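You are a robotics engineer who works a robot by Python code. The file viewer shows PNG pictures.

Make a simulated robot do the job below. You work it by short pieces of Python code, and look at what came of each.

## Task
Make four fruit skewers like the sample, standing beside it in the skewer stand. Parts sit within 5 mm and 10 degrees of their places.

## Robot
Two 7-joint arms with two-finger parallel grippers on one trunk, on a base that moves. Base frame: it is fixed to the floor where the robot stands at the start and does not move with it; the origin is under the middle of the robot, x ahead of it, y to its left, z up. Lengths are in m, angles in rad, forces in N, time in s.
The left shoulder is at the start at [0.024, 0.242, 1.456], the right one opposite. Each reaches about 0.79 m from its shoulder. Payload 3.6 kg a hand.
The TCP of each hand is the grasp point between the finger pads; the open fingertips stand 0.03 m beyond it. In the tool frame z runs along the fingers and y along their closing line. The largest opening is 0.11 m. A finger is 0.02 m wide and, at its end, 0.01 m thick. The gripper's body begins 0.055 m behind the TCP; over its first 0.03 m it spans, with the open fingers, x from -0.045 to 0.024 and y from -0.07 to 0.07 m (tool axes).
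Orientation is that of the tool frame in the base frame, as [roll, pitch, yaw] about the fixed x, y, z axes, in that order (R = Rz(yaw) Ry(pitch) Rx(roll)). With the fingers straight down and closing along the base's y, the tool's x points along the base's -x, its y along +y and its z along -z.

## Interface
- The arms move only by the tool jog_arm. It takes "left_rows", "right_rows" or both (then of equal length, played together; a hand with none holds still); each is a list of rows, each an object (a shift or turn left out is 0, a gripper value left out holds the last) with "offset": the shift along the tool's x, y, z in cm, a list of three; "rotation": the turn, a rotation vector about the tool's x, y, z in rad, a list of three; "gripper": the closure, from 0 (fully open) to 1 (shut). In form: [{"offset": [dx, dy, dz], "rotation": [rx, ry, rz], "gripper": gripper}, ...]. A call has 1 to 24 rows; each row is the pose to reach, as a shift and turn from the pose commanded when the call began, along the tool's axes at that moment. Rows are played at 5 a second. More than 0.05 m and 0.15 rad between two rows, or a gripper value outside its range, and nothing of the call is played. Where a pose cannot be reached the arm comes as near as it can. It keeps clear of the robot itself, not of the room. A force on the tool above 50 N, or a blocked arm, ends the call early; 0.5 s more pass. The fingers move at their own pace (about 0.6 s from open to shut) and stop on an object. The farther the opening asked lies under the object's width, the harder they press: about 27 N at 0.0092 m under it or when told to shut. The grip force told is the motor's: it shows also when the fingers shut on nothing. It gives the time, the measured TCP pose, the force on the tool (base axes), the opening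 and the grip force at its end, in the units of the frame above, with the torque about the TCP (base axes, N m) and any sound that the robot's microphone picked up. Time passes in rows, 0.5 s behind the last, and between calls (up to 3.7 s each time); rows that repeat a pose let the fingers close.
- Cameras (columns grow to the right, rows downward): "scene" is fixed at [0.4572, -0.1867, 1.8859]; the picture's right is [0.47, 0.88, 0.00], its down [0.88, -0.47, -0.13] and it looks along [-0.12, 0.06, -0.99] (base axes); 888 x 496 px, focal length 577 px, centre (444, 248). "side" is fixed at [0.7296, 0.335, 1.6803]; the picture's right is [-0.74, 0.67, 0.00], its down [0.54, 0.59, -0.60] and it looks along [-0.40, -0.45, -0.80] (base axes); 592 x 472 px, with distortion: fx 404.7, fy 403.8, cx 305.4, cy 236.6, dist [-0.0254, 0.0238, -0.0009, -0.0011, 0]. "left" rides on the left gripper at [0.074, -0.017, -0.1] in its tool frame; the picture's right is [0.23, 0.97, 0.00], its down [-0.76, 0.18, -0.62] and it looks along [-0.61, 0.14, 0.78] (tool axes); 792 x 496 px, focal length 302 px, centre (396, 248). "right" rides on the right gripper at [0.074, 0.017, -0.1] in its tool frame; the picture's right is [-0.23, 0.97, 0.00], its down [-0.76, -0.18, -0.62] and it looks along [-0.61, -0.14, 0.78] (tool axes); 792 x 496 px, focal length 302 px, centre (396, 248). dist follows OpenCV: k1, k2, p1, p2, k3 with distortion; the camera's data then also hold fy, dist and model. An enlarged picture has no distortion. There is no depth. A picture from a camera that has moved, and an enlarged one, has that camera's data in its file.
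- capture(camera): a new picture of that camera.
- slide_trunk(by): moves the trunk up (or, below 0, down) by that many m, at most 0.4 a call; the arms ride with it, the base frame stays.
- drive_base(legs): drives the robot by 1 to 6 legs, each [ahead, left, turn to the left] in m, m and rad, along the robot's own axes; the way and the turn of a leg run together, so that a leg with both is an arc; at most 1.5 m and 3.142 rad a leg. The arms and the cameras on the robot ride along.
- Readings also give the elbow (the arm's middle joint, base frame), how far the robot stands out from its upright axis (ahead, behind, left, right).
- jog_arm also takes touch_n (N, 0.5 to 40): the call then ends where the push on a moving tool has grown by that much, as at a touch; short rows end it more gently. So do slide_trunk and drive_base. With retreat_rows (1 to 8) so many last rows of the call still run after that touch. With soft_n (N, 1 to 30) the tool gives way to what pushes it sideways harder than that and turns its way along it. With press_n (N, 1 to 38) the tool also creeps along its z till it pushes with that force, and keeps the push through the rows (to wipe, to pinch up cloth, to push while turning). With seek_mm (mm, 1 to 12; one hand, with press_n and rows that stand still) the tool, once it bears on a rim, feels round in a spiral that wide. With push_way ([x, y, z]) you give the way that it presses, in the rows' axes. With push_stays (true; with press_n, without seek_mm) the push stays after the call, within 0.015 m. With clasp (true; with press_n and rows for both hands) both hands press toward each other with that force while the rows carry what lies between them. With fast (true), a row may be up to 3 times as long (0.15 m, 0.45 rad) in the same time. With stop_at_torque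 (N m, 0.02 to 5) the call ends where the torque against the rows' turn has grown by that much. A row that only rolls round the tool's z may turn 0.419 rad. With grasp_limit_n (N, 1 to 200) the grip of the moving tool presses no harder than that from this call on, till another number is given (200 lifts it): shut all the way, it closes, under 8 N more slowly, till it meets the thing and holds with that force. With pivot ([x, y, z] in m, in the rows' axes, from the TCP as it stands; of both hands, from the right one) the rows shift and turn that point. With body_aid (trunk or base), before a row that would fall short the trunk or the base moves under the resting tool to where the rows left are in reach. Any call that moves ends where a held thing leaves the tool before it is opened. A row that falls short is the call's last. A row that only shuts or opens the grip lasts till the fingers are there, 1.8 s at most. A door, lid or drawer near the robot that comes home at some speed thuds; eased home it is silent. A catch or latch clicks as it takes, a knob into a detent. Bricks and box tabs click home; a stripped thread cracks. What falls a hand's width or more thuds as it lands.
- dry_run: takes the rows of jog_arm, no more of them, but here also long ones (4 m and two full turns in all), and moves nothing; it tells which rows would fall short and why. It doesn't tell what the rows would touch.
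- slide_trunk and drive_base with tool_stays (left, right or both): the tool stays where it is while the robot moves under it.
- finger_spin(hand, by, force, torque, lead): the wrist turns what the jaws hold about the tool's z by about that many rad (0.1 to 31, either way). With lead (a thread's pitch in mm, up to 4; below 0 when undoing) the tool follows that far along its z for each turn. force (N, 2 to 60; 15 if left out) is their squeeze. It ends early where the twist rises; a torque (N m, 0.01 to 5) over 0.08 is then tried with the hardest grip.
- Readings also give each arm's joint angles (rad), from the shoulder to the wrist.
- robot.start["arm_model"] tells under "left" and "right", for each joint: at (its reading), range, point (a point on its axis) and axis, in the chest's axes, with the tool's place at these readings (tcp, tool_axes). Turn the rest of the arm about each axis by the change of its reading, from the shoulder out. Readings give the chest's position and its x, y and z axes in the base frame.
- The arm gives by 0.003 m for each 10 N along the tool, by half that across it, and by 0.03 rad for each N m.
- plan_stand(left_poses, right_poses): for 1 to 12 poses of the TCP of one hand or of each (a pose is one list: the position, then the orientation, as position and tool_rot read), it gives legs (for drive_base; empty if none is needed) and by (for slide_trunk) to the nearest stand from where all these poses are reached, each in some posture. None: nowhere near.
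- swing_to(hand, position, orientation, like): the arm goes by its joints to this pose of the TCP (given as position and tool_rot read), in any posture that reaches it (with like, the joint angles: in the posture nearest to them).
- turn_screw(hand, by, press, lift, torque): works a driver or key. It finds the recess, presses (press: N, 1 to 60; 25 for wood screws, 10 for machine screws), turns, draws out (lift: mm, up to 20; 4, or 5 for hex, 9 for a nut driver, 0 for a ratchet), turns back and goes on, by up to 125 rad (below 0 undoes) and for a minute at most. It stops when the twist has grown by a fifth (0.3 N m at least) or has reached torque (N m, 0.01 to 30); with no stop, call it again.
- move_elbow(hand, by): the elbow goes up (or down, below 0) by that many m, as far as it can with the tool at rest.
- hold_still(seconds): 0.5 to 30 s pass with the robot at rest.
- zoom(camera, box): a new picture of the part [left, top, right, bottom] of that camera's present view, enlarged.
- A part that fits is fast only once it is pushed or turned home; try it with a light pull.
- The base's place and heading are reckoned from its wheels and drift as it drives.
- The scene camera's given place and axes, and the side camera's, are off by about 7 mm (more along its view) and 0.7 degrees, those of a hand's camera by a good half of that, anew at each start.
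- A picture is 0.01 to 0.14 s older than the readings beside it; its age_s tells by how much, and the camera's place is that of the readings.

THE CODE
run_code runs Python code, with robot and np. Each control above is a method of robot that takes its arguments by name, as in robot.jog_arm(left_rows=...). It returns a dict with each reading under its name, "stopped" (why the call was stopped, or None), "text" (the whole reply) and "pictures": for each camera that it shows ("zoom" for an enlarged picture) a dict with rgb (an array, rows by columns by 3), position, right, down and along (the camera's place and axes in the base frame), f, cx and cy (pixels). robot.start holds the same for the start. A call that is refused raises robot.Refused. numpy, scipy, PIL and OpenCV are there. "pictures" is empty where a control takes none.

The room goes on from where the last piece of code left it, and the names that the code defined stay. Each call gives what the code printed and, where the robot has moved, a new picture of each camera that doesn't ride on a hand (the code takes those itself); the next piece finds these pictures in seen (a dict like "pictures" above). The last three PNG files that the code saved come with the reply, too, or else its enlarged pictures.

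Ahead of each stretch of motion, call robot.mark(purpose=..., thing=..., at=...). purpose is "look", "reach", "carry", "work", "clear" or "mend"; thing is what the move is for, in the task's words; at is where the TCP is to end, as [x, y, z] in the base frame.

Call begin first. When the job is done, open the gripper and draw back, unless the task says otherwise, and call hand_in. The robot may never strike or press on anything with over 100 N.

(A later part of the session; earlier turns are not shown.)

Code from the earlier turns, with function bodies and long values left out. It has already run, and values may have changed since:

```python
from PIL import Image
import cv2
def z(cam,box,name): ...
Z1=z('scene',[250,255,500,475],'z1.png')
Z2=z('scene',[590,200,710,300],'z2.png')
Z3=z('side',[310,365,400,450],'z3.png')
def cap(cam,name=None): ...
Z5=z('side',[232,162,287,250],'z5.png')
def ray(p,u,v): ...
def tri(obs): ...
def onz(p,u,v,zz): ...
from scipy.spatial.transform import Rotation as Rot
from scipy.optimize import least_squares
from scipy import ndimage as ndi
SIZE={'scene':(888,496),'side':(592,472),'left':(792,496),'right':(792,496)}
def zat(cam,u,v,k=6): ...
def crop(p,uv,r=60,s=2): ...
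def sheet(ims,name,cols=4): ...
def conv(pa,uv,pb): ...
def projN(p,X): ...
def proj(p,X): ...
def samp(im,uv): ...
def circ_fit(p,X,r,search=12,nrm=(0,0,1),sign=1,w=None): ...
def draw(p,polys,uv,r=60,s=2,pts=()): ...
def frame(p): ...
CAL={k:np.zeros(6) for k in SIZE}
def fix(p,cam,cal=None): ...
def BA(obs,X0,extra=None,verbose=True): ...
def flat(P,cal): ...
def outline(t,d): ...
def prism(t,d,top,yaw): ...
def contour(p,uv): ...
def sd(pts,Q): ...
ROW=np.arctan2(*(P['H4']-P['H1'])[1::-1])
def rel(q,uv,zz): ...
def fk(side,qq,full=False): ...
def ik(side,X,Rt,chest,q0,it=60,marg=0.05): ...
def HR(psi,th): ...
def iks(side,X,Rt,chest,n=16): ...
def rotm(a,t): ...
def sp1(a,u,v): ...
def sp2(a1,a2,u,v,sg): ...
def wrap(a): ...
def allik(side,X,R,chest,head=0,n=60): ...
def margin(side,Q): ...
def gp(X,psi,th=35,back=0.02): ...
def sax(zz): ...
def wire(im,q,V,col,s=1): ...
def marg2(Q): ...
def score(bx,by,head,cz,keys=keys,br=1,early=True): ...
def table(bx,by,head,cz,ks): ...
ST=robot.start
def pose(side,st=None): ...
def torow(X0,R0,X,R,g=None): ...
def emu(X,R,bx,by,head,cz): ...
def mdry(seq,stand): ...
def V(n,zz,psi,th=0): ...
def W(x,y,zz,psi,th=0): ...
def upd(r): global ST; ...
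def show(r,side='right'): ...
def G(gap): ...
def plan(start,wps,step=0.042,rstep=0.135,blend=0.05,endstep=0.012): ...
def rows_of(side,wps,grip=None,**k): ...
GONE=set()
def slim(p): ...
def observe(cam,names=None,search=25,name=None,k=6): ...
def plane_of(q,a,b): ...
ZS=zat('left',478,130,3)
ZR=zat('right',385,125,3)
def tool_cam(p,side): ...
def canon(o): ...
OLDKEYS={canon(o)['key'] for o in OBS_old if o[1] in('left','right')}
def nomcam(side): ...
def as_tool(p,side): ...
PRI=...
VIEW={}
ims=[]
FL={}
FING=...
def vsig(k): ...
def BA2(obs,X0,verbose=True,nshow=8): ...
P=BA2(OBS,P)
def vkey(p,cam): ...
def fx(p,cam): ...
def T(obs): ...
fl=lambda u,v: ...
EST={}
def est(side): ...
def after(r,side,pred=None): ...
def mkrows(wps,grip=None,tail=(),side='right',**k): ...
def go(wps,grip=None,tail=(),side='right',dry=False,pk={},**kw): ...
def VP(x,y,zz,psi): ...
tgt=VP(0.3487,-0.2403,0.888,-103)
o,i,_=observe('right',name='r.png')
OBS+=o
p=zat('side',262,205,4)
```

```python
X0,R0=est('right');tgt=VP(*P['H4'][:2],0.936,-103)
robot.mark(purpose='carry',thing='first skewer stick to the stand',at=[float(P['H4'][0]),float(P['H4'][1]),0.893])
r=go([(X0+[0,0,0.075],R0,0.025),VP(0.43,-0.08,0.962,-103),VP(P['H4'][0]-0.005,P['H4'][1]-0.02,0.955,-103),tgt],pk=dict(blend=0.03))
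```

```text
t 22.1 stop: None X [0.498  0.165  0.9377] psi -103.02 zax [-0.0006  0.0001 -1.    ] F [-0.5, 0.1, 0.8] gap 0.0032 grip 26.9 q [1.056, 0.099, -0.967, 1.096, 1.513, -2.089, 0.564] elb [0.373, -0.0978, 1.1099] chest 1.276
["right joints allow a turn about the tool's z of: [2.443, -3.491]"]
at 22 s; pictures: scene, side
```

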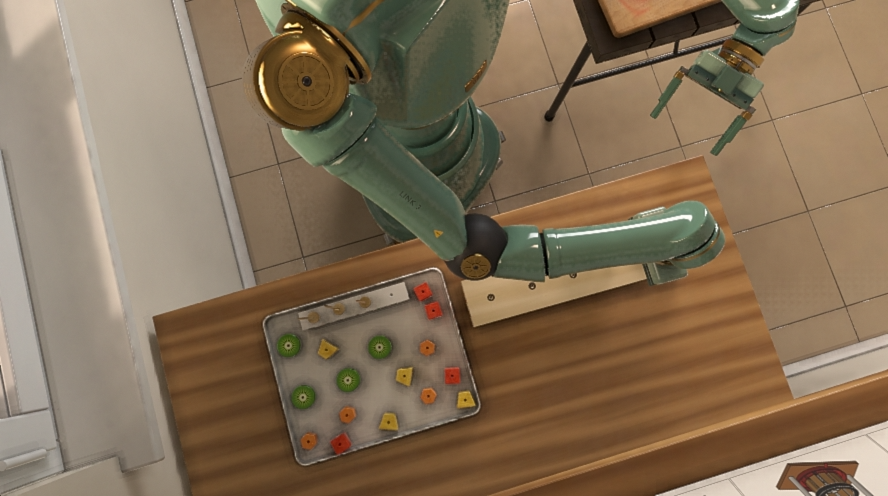

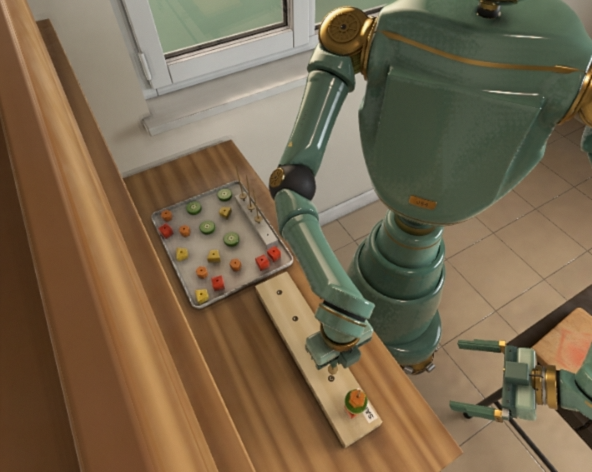

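```python
FULL={c:cap(c) for c in SIZE}
def zX(cam,X,k=6):
    u,v=proj(fix(FULL[cam],cam),X);return zat(cam,u,v,k)
def refresh():
    for c in SIZE:FULL[c]=cap(c)
Xm=P['H4']+[0,0,0.035]
A={c:zX(c,Xm,k) for c,k in(('left',5),('side',6),('right',6))}
for c in A:Image.fromarray(A[c]['rgb']).save(f'a_{c}.png')
```

```text
at 22 s; pictures: a_left.png, a_side.png, a_right.png
```

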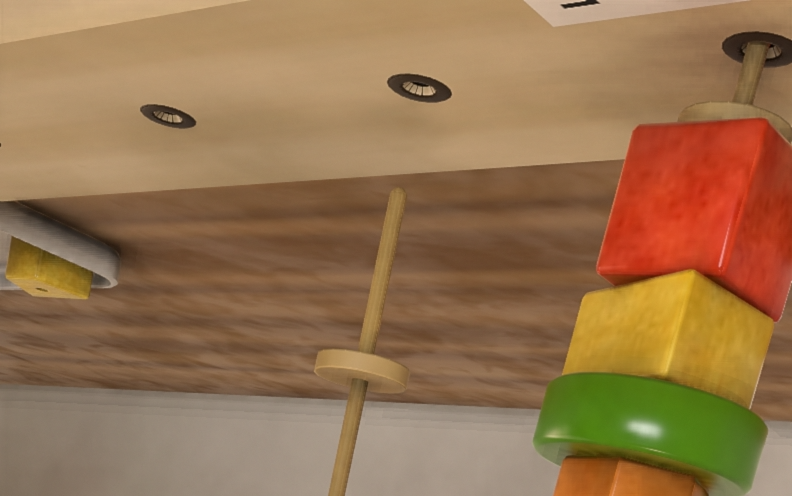

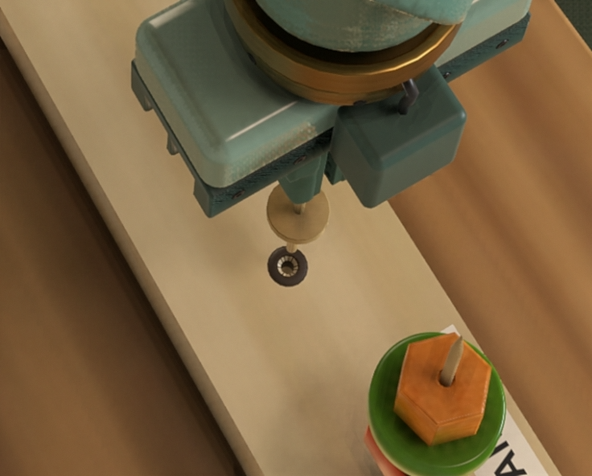

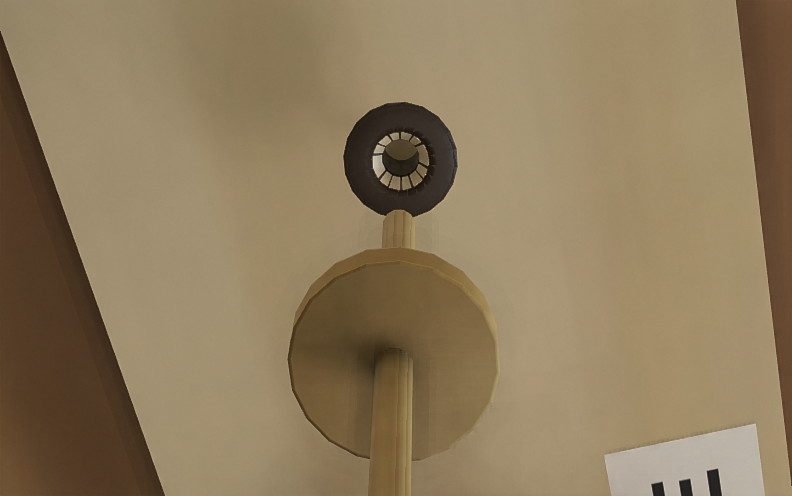

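```python
def anchor(p,cam,X,r=0.007,search=20):
    """camera re-aimed so that the landmark X falls on its found pixel"""
    q=fx(p,cam);c,s,E=circ_fit(q,X,r,search);d=c-proj(q,X);q=dict(q);q['cx']=q['cx']+d[0];q['cy']=q['cy']+d[1];return q,d,s
Q={}
for c in A:
    Q[c],d,s=anchor(A[c],c,P['H4']);print(c,d.round(1),round(s,2),proj(Q[c],P['H4']))
e,res=tri([(Q['left'],397,197),(Q['side'],292,248),(Q['right'],399,225)]);print('end',e,(e-P['H4'])*1000,res)
dsc,res=tri([(Q['left'],360,378),(Q['side'],298,211),(Q['right'],393,360)]);print('disc top',dsc,(dsc-P['H4'])*1000,res)
X,R=est('right');print('tcp',(X-P['H4'])*1000,R[:,2])
H5=P['H4']+(P['H4']-P['H1'])/3
# sample's red bottom (disc top)
for uv in[(636,126),(765,119)]:
    o,d=ray(Q['left'],*uv);t=np.linspace(0.25,0.4,1500);pts=o+t[:,None]*d;rr=np.linalg.norm(pts[:,:2]-H5[:2],axis=1);i=np.argmax(rr<0.0192);print('red corner',(pts[i]-H5)*1000)
```

```text
left [-12.    3.8] 0.92 [419.4571  87.3285]
side [0.  0.7] 0.88 [286.9725 266.6529]
right [ 0.1 10.1] 0.95 [397.5386 160.0854]
end [0.498  0.1645 0.8177] [-0.0926  0.6455 23.2345] [np.float64(0.2), np.float64(0.3), np.float64(0.1)]
disc top [0.4982 0.1646 0.8573] [ 0.173   0.6975 62.8269] [np.float64(0.2), np.float64(0.3), np.float64(0.1)]
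tcp [ -0.0288   0.4388 142.2528] [-0.0002  0.0001 -1.    ]
red corner [-74.5137  49.0215  48.62  ]
red corner [-11.5789  15.2885  19.5055]
at 22 s; pictures: none, as the robot has not moved
```

```python
for c in A:
    Q[c],d,s=anchor(A[c],c,P['H4'],0.0074);print(c,d.round(1),round(s,2),proj(Q[c],P['H4']))
e,res=tri([(Q['left'],397,197),(Q['side'],292,248),(Q['right'],399,225)]);off=e-P['H4'];print(off*1000,res)
X,R=est('right');Xa=X-[off[0],off[1],0];F0=np.array(ST['right_ft_force'])
r=go([(Xa-[0,0,0.012],R,0.006),(Xa-[0,0,0.048],R,0.003)],pk=dict(blend=0.002),touch_n=4)
print('down',(X-pose('right')[0])*1000,ST['right_torque'])
p=zX('left',P['H4']+[0,0,0.03],5);Image.fromarray(p['rgb'][::-1,::-1]).save('a.png')
```

```text
left [-12.5   3.4] 0.92 [418.9793  86.9174]
side [-0.1  0.7] 0.88 [286.8881 266.6652]
right [-1.8  7.7] 0.96 [395.6861 157.6213]
[-0.1209  0.8388 23.3905] [np.float64(0.2), np.float64(0.3), np.float64(0.2)]
t 25.8 stop: stopped in row 15 (right hand): the force on the tool changed by as much as was asked; the commanded pose now lies on the row's line, as far along as the tool got X [0.4999 0.1642 0.8924] psi -103.13 zax [-0.0023  0.0016 -1.    ] F [-0.9, 0.0, 2.2] gap 0.0032 grip 26.9 q [1.011, 0.072, -0.983, 0.981, 1.389, -1.923, 0.424] elb [0.3616, -0.0922, 1.1] chest 1.276
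["right joints allow a turn about the tool's z of: [2.618, -3.316]", "stopped in row 15 (right hand): the force on the tool changed by as much as was asked; the commanded pose now lies on the row's line, as far along as the tool got"]
down [-1.8568  0.1418 44.28  ] [0.06, 0.15, 0.03]
at 26 s; pictures: scene, side, a.png
```

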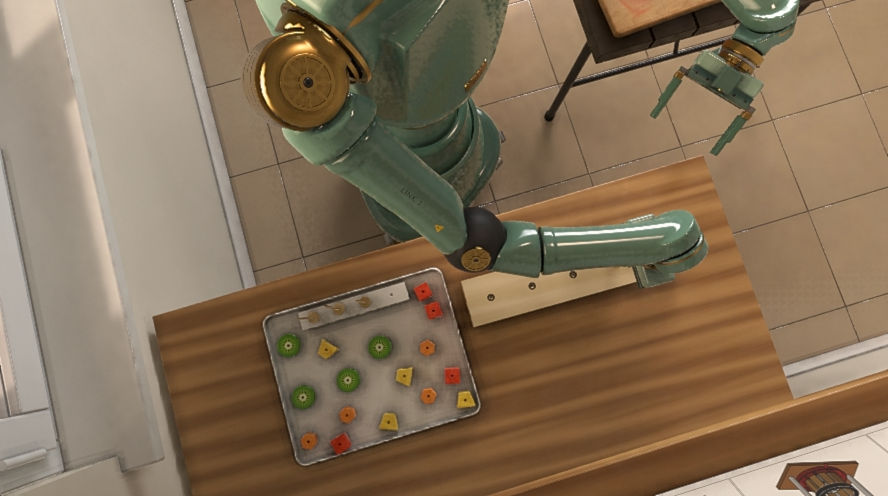

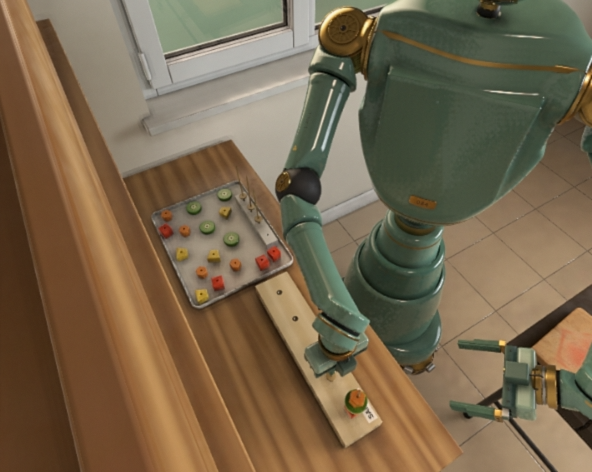

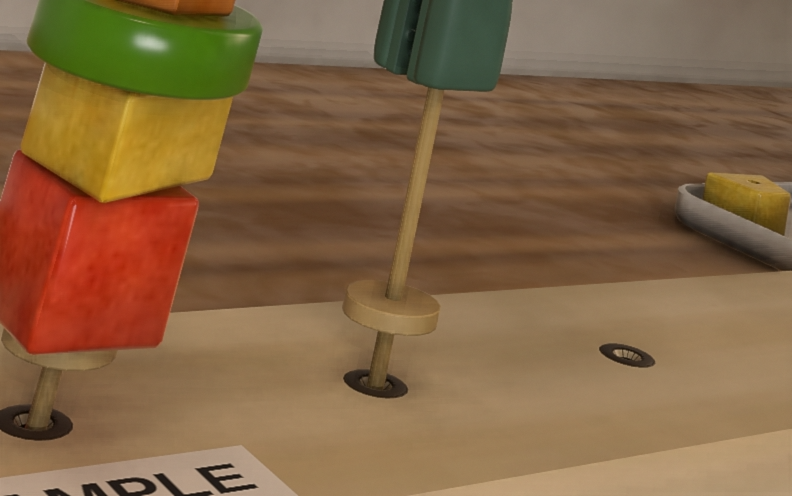

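```python
def ring_r(p,cam,X,rs):
    q=fx(p,cam);out=[(circ_fit(q,X,r,14,w=1.2)[1],r) for r in rs];s,r=max(out);return round(r*1000,2),round(s,2),circ_fit(q,X,r,14,w=1.2)[0]
rs=np.arange(0.0066,0.0086,0.0001)
print('right',ring_r(A['right'],'right',P['H4'],rs));print('side',ring_r(A['side'],'side',P['H4'],rs));print('left',ring_r(A['left'],'left',P['H4'],rs))
print('scene',ring_r(zX('scene',P['H1']),'scene',P['H1'],rs))
p=zX('left',(P['H4']+H5)/2+[0,0,0.012],6);q=fx(p,'left');im=p['rgb'].copy()
q,d,s=anchor(p,'left',P['H3'],0.0072) if False else (q,0,0)
q=dict(q);c,s,E=circ_fit(q,P['H4'],0.0072,25);d=c-proj(q,P['H4']);q['cx']+=d[0];q['cy']+=d[1];print(d)
t=np.linspace(0,2*np.pi,60)
for C in(P['H4'],H5):
    for h in(0,0.0145,0.0185):
        rr=0.0072 if h==0 else 0.0105
        for u in projN(q,C+np.c_[rr*np.cos(t),rr*np.sin(t),h+0*t]):cv2.circle(im,tuple(np.round(u).astype(int)),0,(0,255,255),-1)
Image.fromarray(im[::-1,::-1]).save('a.png')
```

```text
right (np.float64(7.4), np.float64(0.83), array([400.0019, 160.9371]))
side (np.float64(7.3), np.float64(0.77), array([287.1466, 265.9238]))
left (np.float64(7.3), np.float64(0.81), array([418.9717,  87.9355]))
scene (np.float64(7.3), np.float64(0.85), array([443.5272, 246.8835]))
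[-14.1568   3.1229]
at 26 s; pictures: a.png
```

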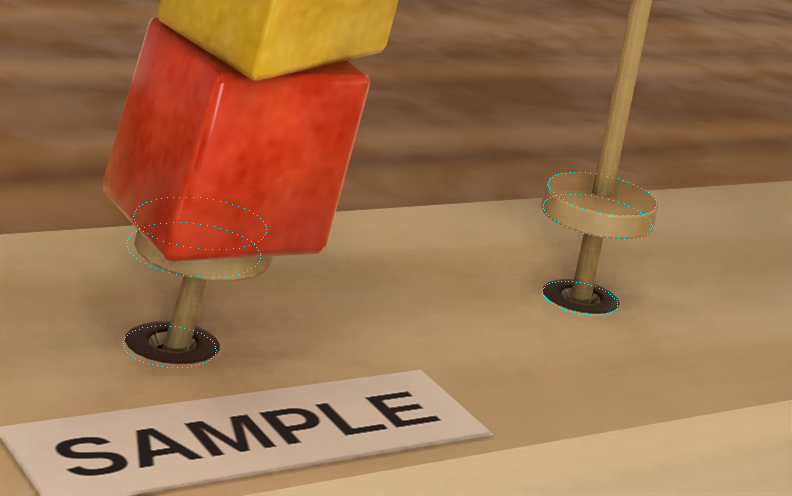

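```python
def circ_fit(p,X,r,search=12,nrm=(0,0,1),sign=1,w=None):
    nrm=np.array(nrm,float);a=np.cross(nrm,[1,0.01,0]);a/=np.linalg.norm(a);b=np.cross(nrm,a)
    t=np.linspace(0,2*np.pi,48,endpoint=False)
    if abs(r-0.007)<1e-9:r=0.0073
    c0=proj(p,X);E=projN(p,X+r*(np.outer(np.cos(t),a)+np.outer(np.sin(t),b)))-c0
    T_=np.roll(E,-1,0)-np.roll(E,1,0);N=np.c_[T_[:,1],-T_[:,0]];N/=np.linalg.norm(N,axis=1)[:,None];N*=np.sign((N*E).sum(1))[:,None]
    rp=np.linalg.norm(E,axis=1).mean();w=w or max(1.0,0.13*rp)
    g=ndi.gaussian_filter(np.log(p['rgb'].astype(float).max(2)+25),0.7)[...,None]
    def sc(C,w):
        Pp=C[:,None,:]+E[None];d=sign*(samp(g,Pp+w*N)-samp(g,Pp-w*N))[...,0]
        return (np.sign(d)*np.sqrt(np.abs(d))).mean(1)
    c=c0.copy()
    for st,n in((max(1.0,rp/10),search),(0.5,max(1.5,rp/6))):
        gx=np.arange(-n,n+1e-6,st);C=c+np.stack(np.meshgrid(gx,gx),-1).reshape(-1,2);s=sc(C,w);c=C[s.argmax()]
    # refine on the strongest edge along each normal, with a free radius
    ds=np.arange(-1.5*w-1,1.5*w+1.01,0.25);Pp=c+E[:,None]+ds[None,:,None]*N[:,None]
    gr=sign*(samp(g,Pp+0.8*N[:,None])-samp(g,Pp-0.8*N[:,None]))[...,0];dd=ds[gr.argmax(1)];wt=np.sqrt(gr.max(1).clip(0));wt=np.minimum(wt/np.median(wt+1e-9),1)
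    Am=np.c_[N,(N*E).sum(1)/rp];f=least_squares(lambda x:wt*(Am@x-dd),np.zeros(3),loss='cauchy',f_scale=0.4)
    circ_fit.r=r*(1+f.x[2]/rp)
    return c+f.x[:2],s.max(),E
refresh()
Za=zX('scene',[0.33,-0.34,0.86],5);Zb=zX('side',[0.33,-0.34,0.86],5)
ims=[]
SH={4:np.array([0.348,-0.2403])};STIP={}
for k,(s_,d_) in {3:((401,102),(262,141)),2:((331,114),(226,69)),1:((270,144),(168,17))}.items():
    STIP[k]=T([('scene',Z1,*s_),('side',Z5,*d_)])[0];dk=T([('scene',Z1,*{3:(422,107),2:(362,122),1:(305,141)}[k]),('side',Z5,*{3:(289,305),2:(249,240),1:(206,183)}[k])])[0]
    SH[k]=(dk+(dk-STIP[k])*0.25)[:2];print(k,STIP[k],dk,SH[k])
    for p,c in((Za,'scene'),(Zb,'side')):u=proj(fx(p,c),STIP[k]);ims.append(draw(p,[],u,30,3,[u]))
sheet(ims,'s.png',6)
```

```text
3 [ 0.3404 -0.2892  0.932 ] [ 0.3383 -0.2888  0.8087] [ 0.3377 -0.2887]
2 [ 0.3238 -0.3384  0.9326] [ 0.3256 -0.3384  0.8083] [ 0.3261 -0.3384]
1 [ 0.322  -0.3879  0.9315] [ 0.3171 -0.3872  0.8075] [ 0.3158 -0.387 ]
at 26 s; pictures: s.png
```

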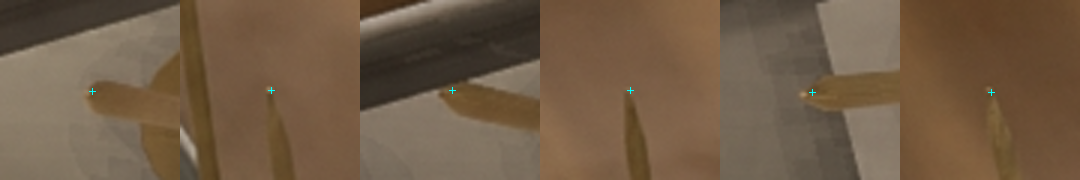

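```python
RD=np.array([np.cos(ROW),np.sin(ROW),0])
def release_and(wps,gap,grip2=None,tail=(),pre=1,**k):
    """first row only opens; then the path"""
    X0,R0=est('right');rows,end=mkrows(wps,grip2 if grip2 is not None else G(gap),tail,**k)
    return [torow(X0,R0,X0,R0,G(gap))]*pre+rows,end
def play(rows,end,side='right',dry=False,**kw):
    t=robot.dry_run(**{side+'_rows':rows})['text'] if len(rows)<=24 else 'too many rows'
    if dry or t!='every row is in reach':
        print(len(rows),'rows:',t)
        if dry:return
        raise RuntimeError('not run')
    r=robot.jog_arm(**{side+'_rows':rows},**kw);after(r,side,end);show(r,side)
    extra=[l for l in r['text'].split('\n') if not any(l.startswith(s) for s in('time','left_','right_','right joints','trunk','robot x','stands','chest','stopped'))]
    if extra:print(extra)
    return r
def next_stick(k):
    X,R=est('right');S=np.r_[SH[k],0.888]
    robot.mark(purpose='clear',thing='skewer stick in the stand',at=list(map(float,X-0.04*RD+[0,0,0.03])))
    rows,end=release_and([(X-0.045*RD+[0,0,0.035],R),(S+0.05*RD+[0,0,0.035],HR(-103,0)),(S,HR(-103,0),0.025)],0.032,tail=[1.0,1.0],blend=0.03)
    return rows,end,S
rows,end,S=next_stick(3)
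robot.mark(purpose='reach',thing='second skewer stick',at=list(map(float,S)))
r=play(rows,end)
refresh();Image.fromarray(FULL['right']['rgb']).save('r.png')
p=zX('left',P['H4']+[0,0,0.07],3);Image.fromarray(p['rgb'][::-1,::-1]).save('a.png')
```

```text
t 30.1 stop: None X [ 0.3358 -0.291   0.8879] psi -103.13 zax [-0.0003  0.0011 -1.    ] F [-1.2, 0.6, -0.2] gap 0.0032 grip 26.9 q [-0.01, 1.702, -0.873, 2.293, 1.157, -0.93, 0.283] elb [0.2747, -0.4777, 1.2936] chest 1.2764
at 30 s; pictures: scene, side, r.png, a.png
```

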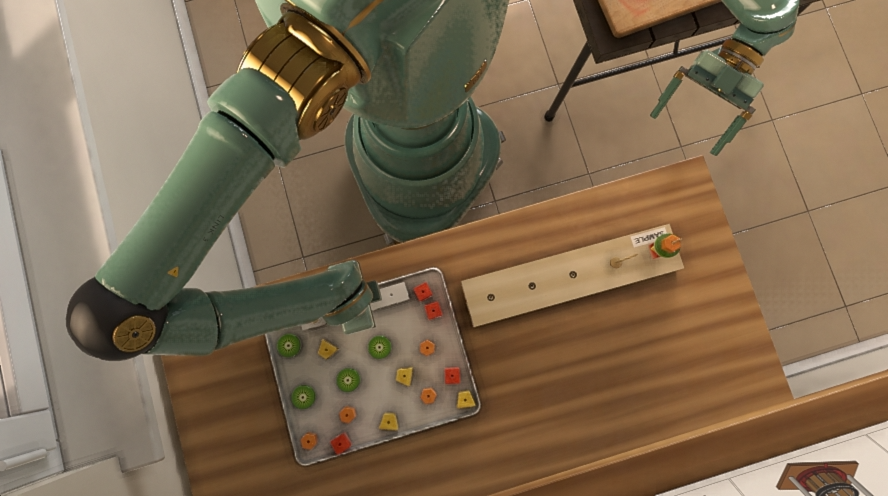

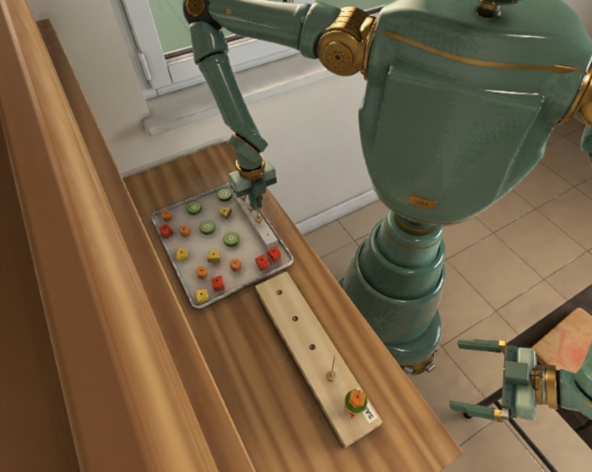

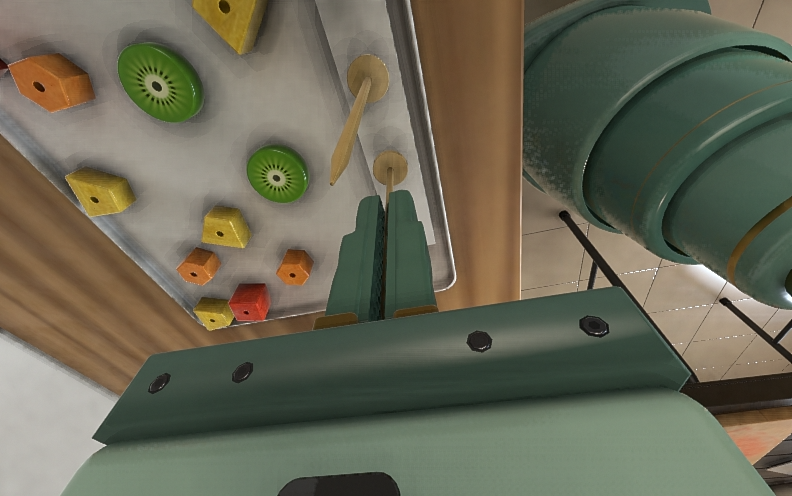

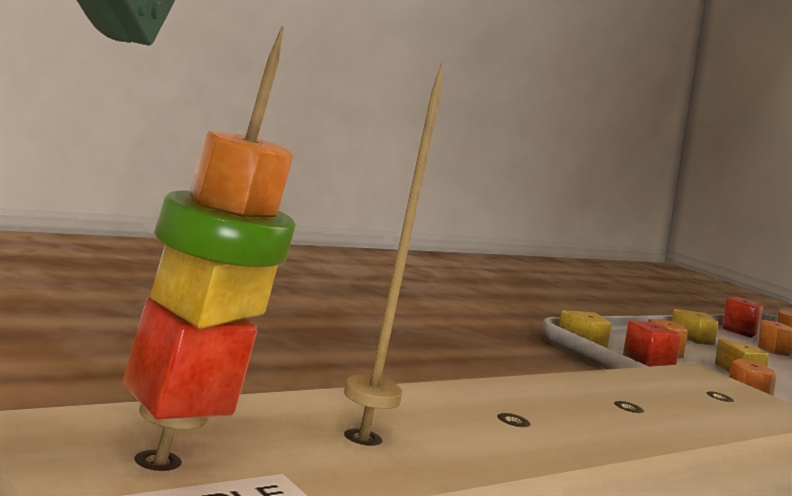

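```python
def carry_stick(h,what):
    X0,R0=est('right');H=P[h];tgt=VP(*H[:2],0.930,-103)
    robot.mark(purpose='carry',thing=what+' to the stand',at=[float(H[0]),float(H[1]),0.892])
    go([(X0+[0,0,0.066],R0,0.025),(np.r_[H[:2],0.952]-0.04*RD,HR(-103,0)),tgt],pk=dict(blend=0.028))
def view_stick(h):
    global A,Q
    refresh();X,R=est('right');g=X-[0,0,0.119];A={c:zX(c,P[h]+[0,0,0.02],6) for c in('left','side','right')};Q={};ims=[]
    for c in A:
        Q[c],d,s=anchor(A[c],c,P[h],0.0073,25);u=proj(Q[c],g);print(c,d.round(1),round(s,2),'ring',proj(Q[c],P[h]).round(1),'guess',u.round(1))
        ims.append(draw(A[c],[],u,75,2,[u,proj(Q[c],P[h])]))
    sheet(ims,'s.png',3);return g
o,i,_=observe('right');OBS+=o
carry_stick('H3','second skewer stick')
```

```text
t 33.3 stop: None X [0.4799 0.0846 0.9283] psi -103.19 zax [ 0.0008  0.0008 -1.    ] F [0.3, -0.1, 0.5] gap 0.0032 grip 26.7 q [0.876, 0.335, -0.894, 1.491, 1.602, -2.239, 0.705] elb [0.3692, -0.1816, 1.0791] chest 1.2767
["right joints allow a turn about the tool's z of: [2.269, -3.665]"]
at 33 s; pictures: scene, side, 280_zoom.png, 281_zoom.png, 282_zoom.png
```

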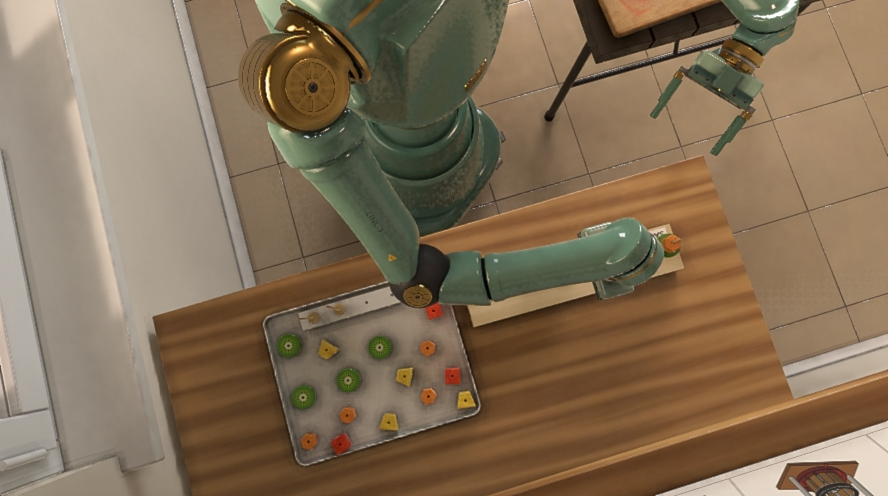

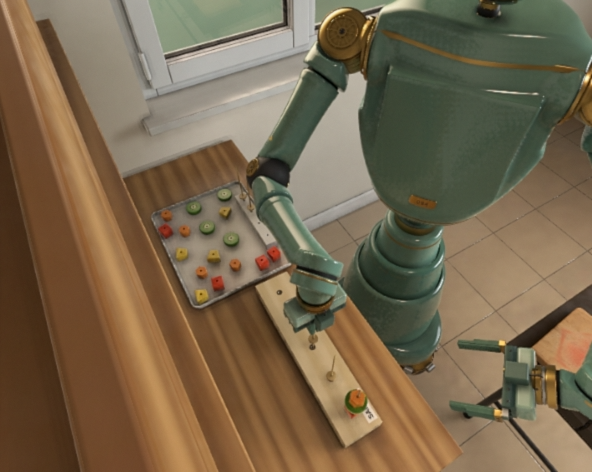

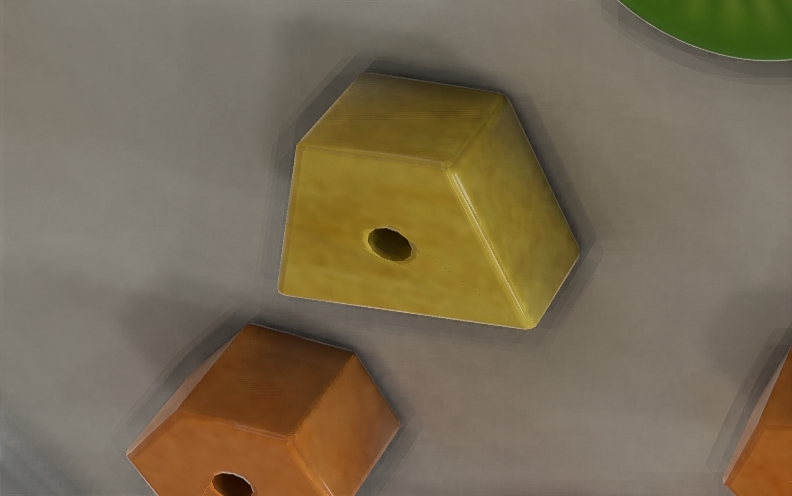

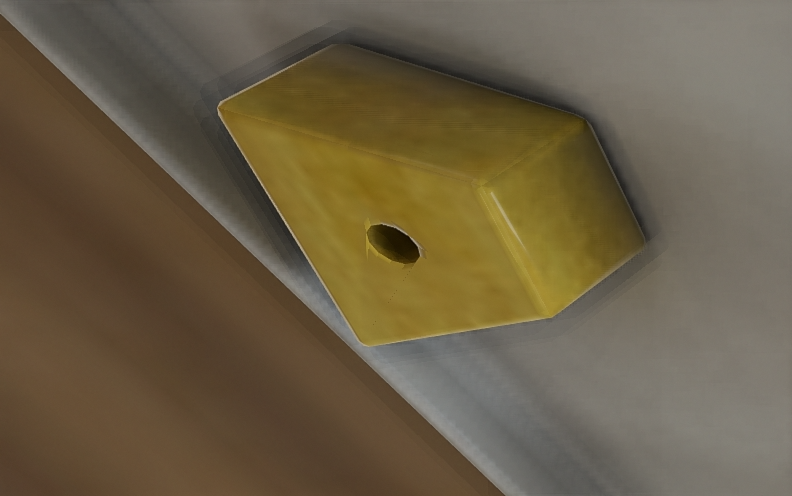

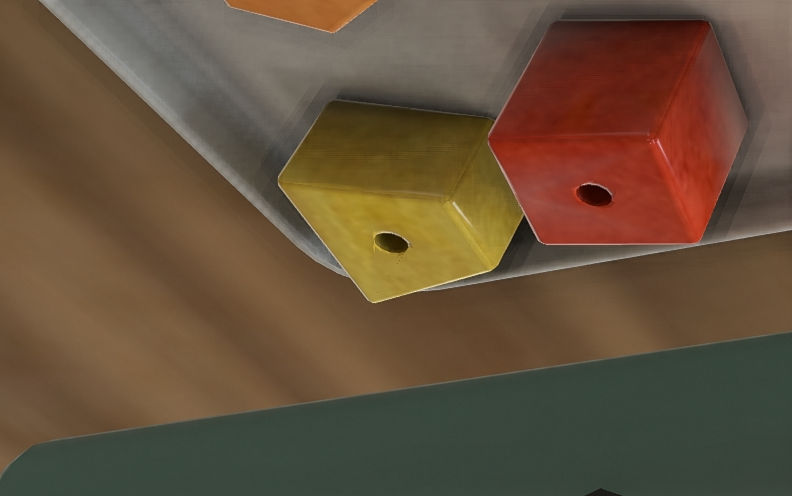

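```python
g=view_stick('H3')
```

```text
left [-14.4   3.2] 0.89 ring [399.7 149.9] guess [386.5 227.6]
side [-0.  -0.2] 0.83 ring [294.3 258.4] guess [295.3 242.9]
right [-1.6 -1.9] 0.9 ring [395.7 188.9] guess [394.6 235.4]
at 33 s; pictures: s.png
```

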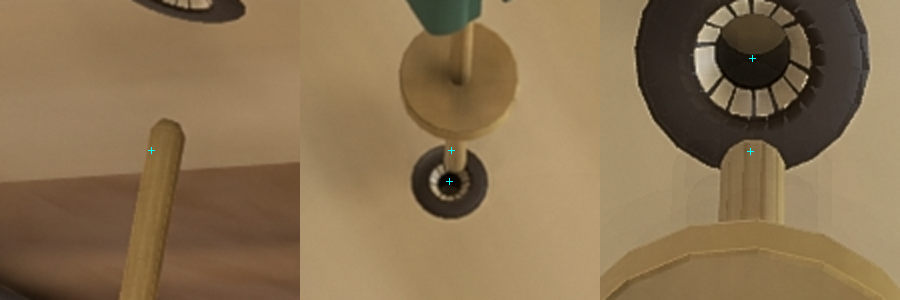

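```python
def end_off(h,g,px):
    """px: places of the end's centre in the three crops"""
    ob=[]
    for i,c in enumerate(('left','side','right')):
        if px[i] is None:continue
        o=np.round(proj(Q[c],g))-75;uv=(np.array(px[i])-[300*i,0]+0.5)/2-0.5+o;ob.append((Q[c],*uv))
    e,res=tri(ob);off=e-P[h];print('off',off*1000,res);return off
def seat_stick(h,off):
    X,R=est('right');Xa=X-[off[0],off[1],0];dz=off[2]+0.0210
    r=go([(Xa-[0,0,off[2]-0.008],R,0.005),(Xa-[0,0,dz-0.005],R,0.0045),(Xa-[0,0,dz+0.003],R,0.002)],pk=dict(blend=0.002),touch_n=4)
    print('down',(X-pose('right')[0])*1000,'expected',dz*1000)
    if r['stopped']: EST['right']=(np.r_[Xa[:2],0.5*(pose('right')[0][2]+X[2]-dz)] if abs(X[2]-pose('right')[0][2]-dz)<0.003 else pose('right')[0],R)
    refresh();p=zX('left',P[h]+[0,0,0.02],6);q,d,s=anchor(p,'left',P['H1' if h!='H1' else 'H2'],0.0073,25) if False else (fx(p,'left'),0,0)
    q=dict(q);c,s,E=circ_fit(q,P[h],0.0073,25);d=c-proj(q,P[h]);q['cx']+=d[0];q['cy']+=d[1];im=p['rgb'].copy();t=np.linspace(0,2*np.pi,50)
    for hh,rr in((0,0.0073),(0.0145,0.0105),(0.0185,0.0105)):
        for u in projN(q,P[h]+np.c_[rr*np.cos(t),rr*np.sin(t),hh+0*t]):cv2.circle(im,tuple(np.round(u).astype(int)),0,(0,255,255),-1)
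    Image.fromarray(im[::-1,::-1]).save('a.png')
off=end_off('H3',g,[(167,136),(455,161),(752,170)])
assert np.linalg.norm(off[:2])<0.004
seat_stick('H3',off)
```

```text
off [ 0.7024  1.8209 14.4681] [np.float64(0.1), np.float64(0.1), np.float64(0.1)]
t 36.3 stop: stopped in row 11 (right hand): the force on the tool changed by as much as was asked; the commanded pose now lies on the row's line, as far along as the tool got X [0.4794 0.0827 0.8922] psi -103.19 zax [ 0.0003 -0.0011 -1.    ] F [0.0, -0.9, 1.8] gap 0.0032 grip 26.8 q [0.81, 0.305, -0.869, 1.424, 1.463, -2.136, 0.586] elb [0.3531, -0.1769, 1.0618] chest 1.2761
["right joints allow a turn about the tool's z of: [2.443, -3.491]", "stopped in row 11 (right hand): the force on the tool changed by as much as was asked; the commanded pose now lies on the row's line, as far along as the tool got"]
down [ 0.3446  1.5952 37.12  ] expected 35.46808650541099
at 36 s; pictures: scene, side, a.png
```

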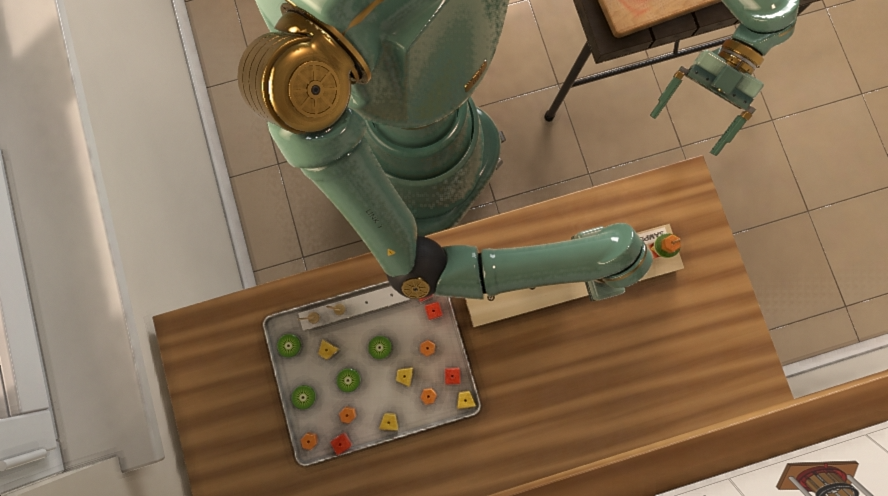

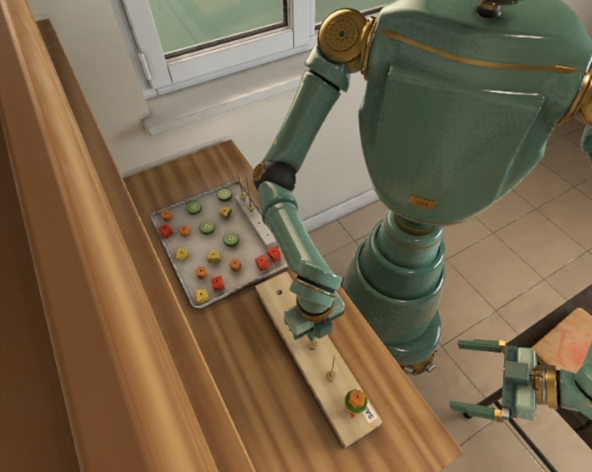

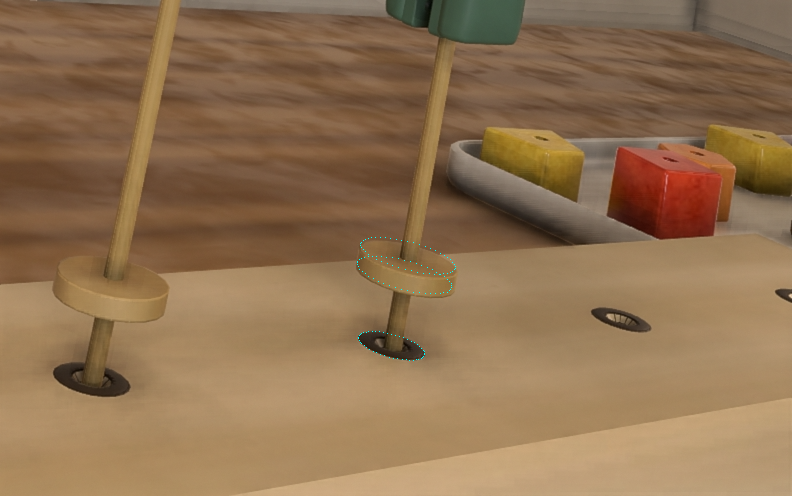

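```python
rows,end,S=next_stick(2)
robot.mark(purpose='reach',thing='third skewer stick',at=list(map(float,S)))
r=play(rows,end)
o,i,_=observe('right',name='r.png');OBS+=o;print([(a[0],(a[3]-proj(fix(a[2],a[1]),P[a[0]])).round()) for a in o])
```

```text
t 40.7 stop: None X [ 0.3268 -0.3373  0.8881] psi -102.96 zax [-0.0006  0.0001 -1.    ] F [-0.6, 0.3, -0.3] gap 0.0032 grip 27.2 q [-0.199, 1.864, -0.876, 2.253, 0.995, -0.62, 0.26] elb [0.2896, -0.4645, 1.3359] chest 1.2762
[('K1', array([-8., -1.])), ('K2', array([-9., -4.])), ('O1', array([-9., -0.])), ('O2', array([-11.,  -2.])), ('O3', array([-13.,  -7.])), ('Y1', array([-8., -3.])), ('Y2', array([-10.,  -2.])), ('Y3', array([-12.,  -5.]))]
at 41 s; pictures: scene, side, r.png
```

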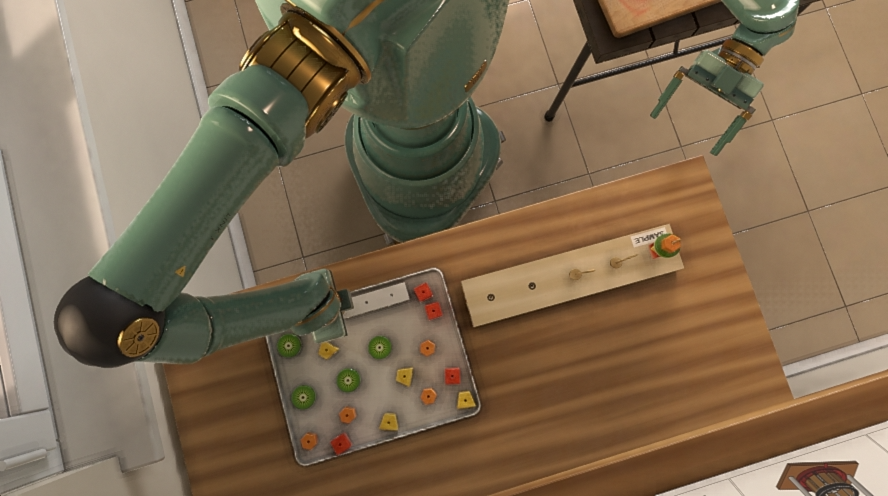

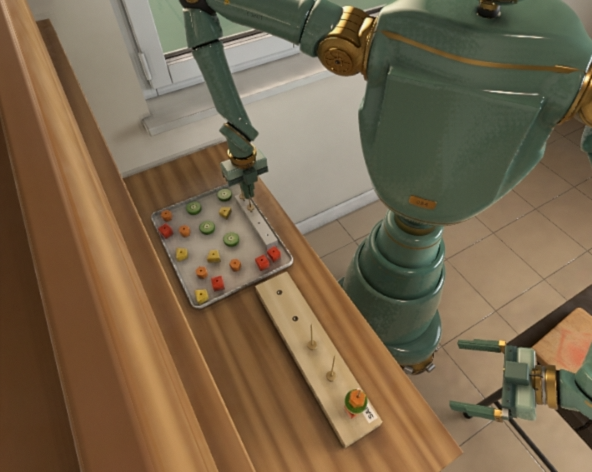

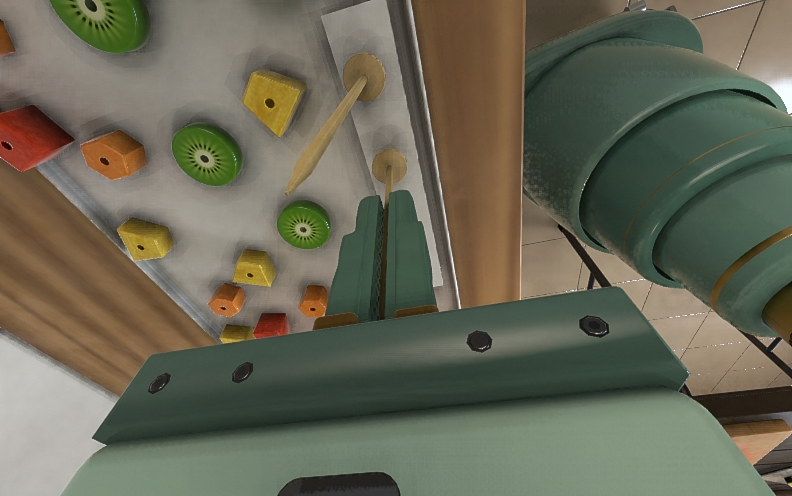

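```python
carry_stick('H2','third skewer stick')
```

```text
t 44.5 stop: None X [0.4606 0.004  0.9299] psi -102.96 zax [ 0.0016 -0.0004 -1.    ] F [0.2, -0.1, -0.3] gap 0.0032 grip 27.1 q [0.756, 0.583, -0.855, 1.787, 1.695, -2.255, 0.754] elb [0.3598, -0.267, 1.0733] chest 1.2765
["right joints allow a turn about the tool's z of: [2.269, -3.84]"]
at 44 s; pictures: scene, side
```

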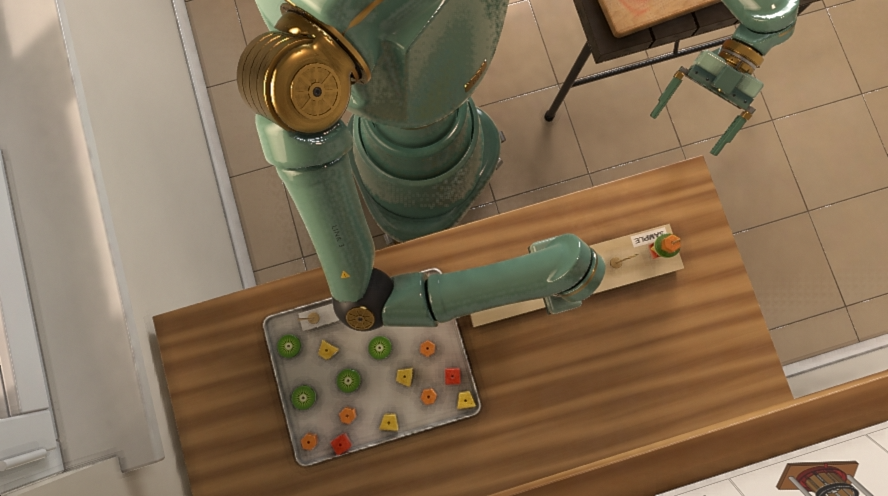

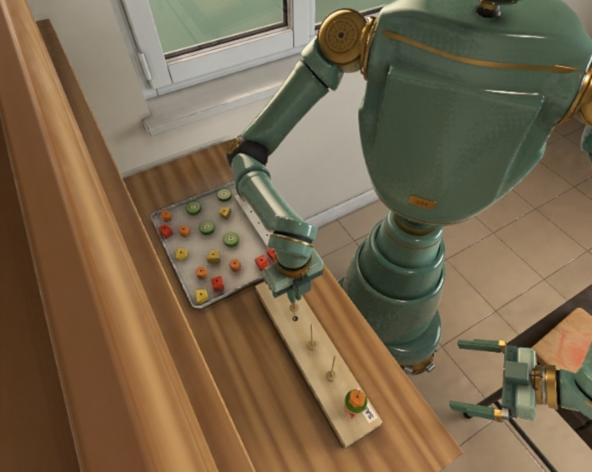

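```python
g=view_stick('H2')
```

```text
left [-13.8   1.9] 0.85 ring [397.4 163.4] guess [385.  234.4]
side [ 0.3 -0.1] 0.88 ring [293.9 261.5] guess [293.4 242.6]
right [-2.7  5.7] 0.87 ring [395.3 194.8] guess [395.2 239.4]
at 44 s; pictures: s.png
```

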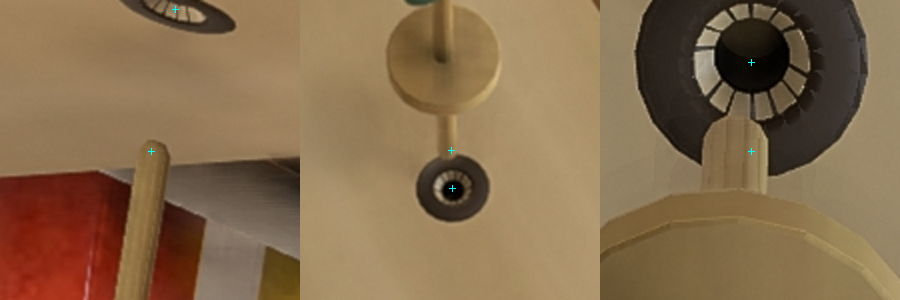

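```python
off=end_off('H2',g,[(153,156),(448,150),(735,147)])
assert np.linalg.norm(off[:2])<0.004
seat_stick('H2',off)
def scene_check(names):
    out={}
    for n in names:
        if n in GONE:continue
        p=zX('scene',P[n]);q=fx(p,'scene');c,s,E=circ_fit(q,P[n],0.0073 if n[0]=='H' else 0.0029,14)
        if s>0.5:out[n]=onz(q,*c,P[n][2])-P[n]
    print({n:(v[:2]*1000).round(1).tolist() for n,v in out.items()});return out
d=scene_check([n for n in P if n[0] in'RYKO'])
```

```text
off [ 0.4424 -0.6527 16.727 ] [np.float64(0.1), np.float64(0.2), np.float64(0.2)]
t 47.6 stop: stopped in row 12 (right hand): the force on the tool changed by as much as was asked; the commanded pose now lies on the row's line, as far along as the tool got X [0.4605 0.0043 0.8917] psi -102.96 zax [ 0.0011 -0.0023 -1.    ] F [0.0, 0.0, 1.2] gap 0.0032 grip 26.4 q [0.674, 0.538, -0.827, 1.71, 1.538, -2.159, 0.628] elb [0.3416, -0.257, 1.0557] chest 1.2759
["right joints allow a turn about the tool's z of: [2.269, -3.491]", "stopped in row 12 (right hand): the force on the tool changed by as much as was asked; the commanded pose now lies on the row's line, as far along as the tool got"]
down [ 0.405  -0.1291 38.26  ] expected 37.72699448304449
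{'K1': [1.0, -0.0], 'K2': [1.0, -0.0], 'K3': [1.0, -0.0], 'K4': [1.0, 0.0], 'O1': [1.0, 0.4], 'O2': [1.2, -0.1], 'O3': [1.1, -0.0], 'O4': [1.1, -0.1], 'R3': [1.2, -0.0], 'R4': [1.1, -0.1], 'Y1': [1.0, 0.0], 'Y2': [1.2, -0.1], 'Y3': [1.2, -0.1], 'Y4': [1.2, -0.0]}
at 48 s; pictures: scene, side, a.png
```

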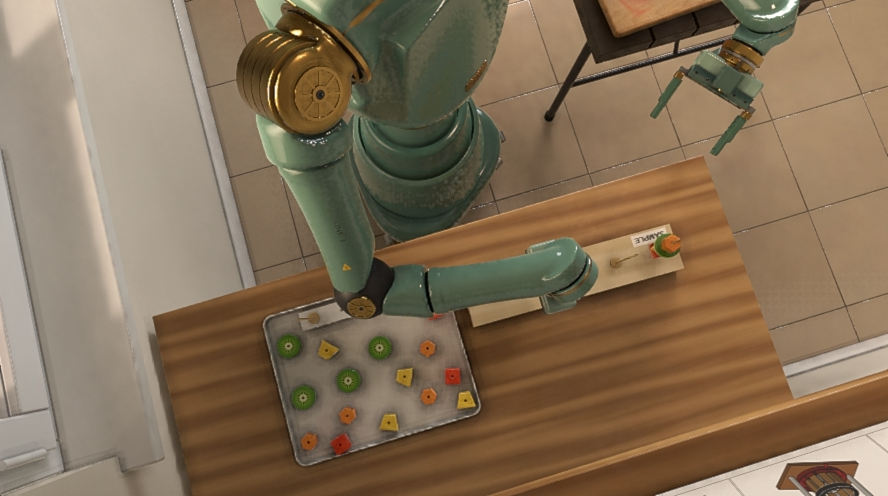

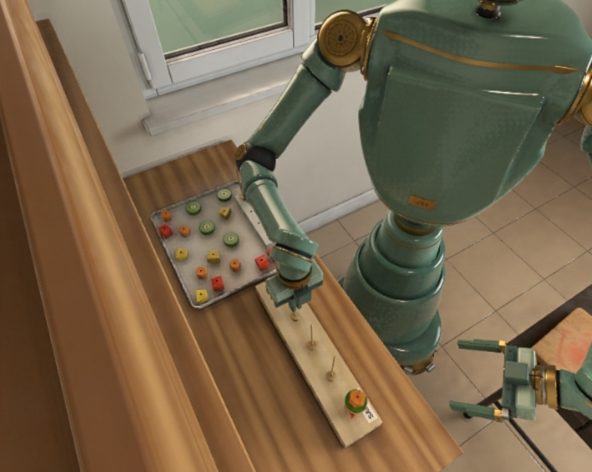

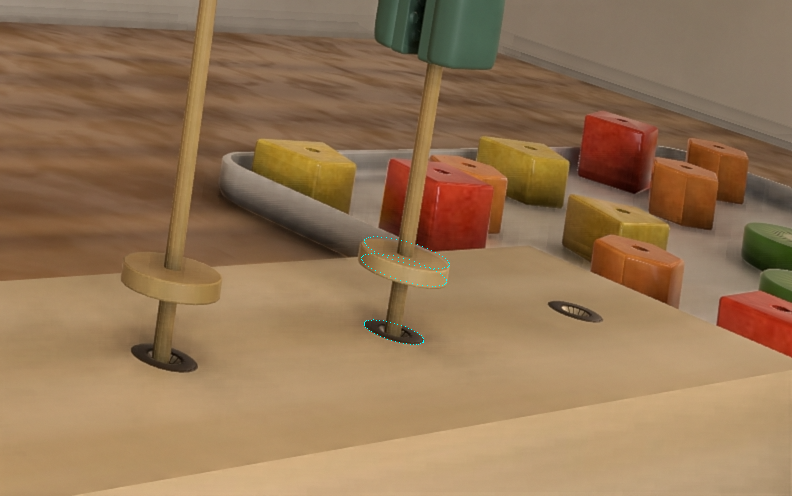

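```python
P0={n:v.copy() for n,v in P.items()}
for n in P:
    if n[0] in'RYKO':P[n]=P[n]+[0.0011,0,0]
SH[1]=SH[1]+[0.0008,0]
rows,end,S=next_stick(1)
robot.mark(purpose='reach',thing='fourth skewer stick',at=list(map(float,S)))
r=play(rows,end)
refresh();Image.fromarray(FULL['right']['rgb']).save('r.png')
```

```text
t 51.7 stop: None X [ 0.3162 -0.3895  0.887 ] psi -102.96 zax [-0.0006  0.0001 -1.    ] F [-0.8, -0.7, -0.2] gap 0.0032 grip 27.2 q [-0.127, 1.925, -1.086, 2.175, 0.909, -0.403, 0.154] elb [0.2835, -0.465, 1.3553] chest 1.2759
at 52 s; pictures: scene, side, r.png
```

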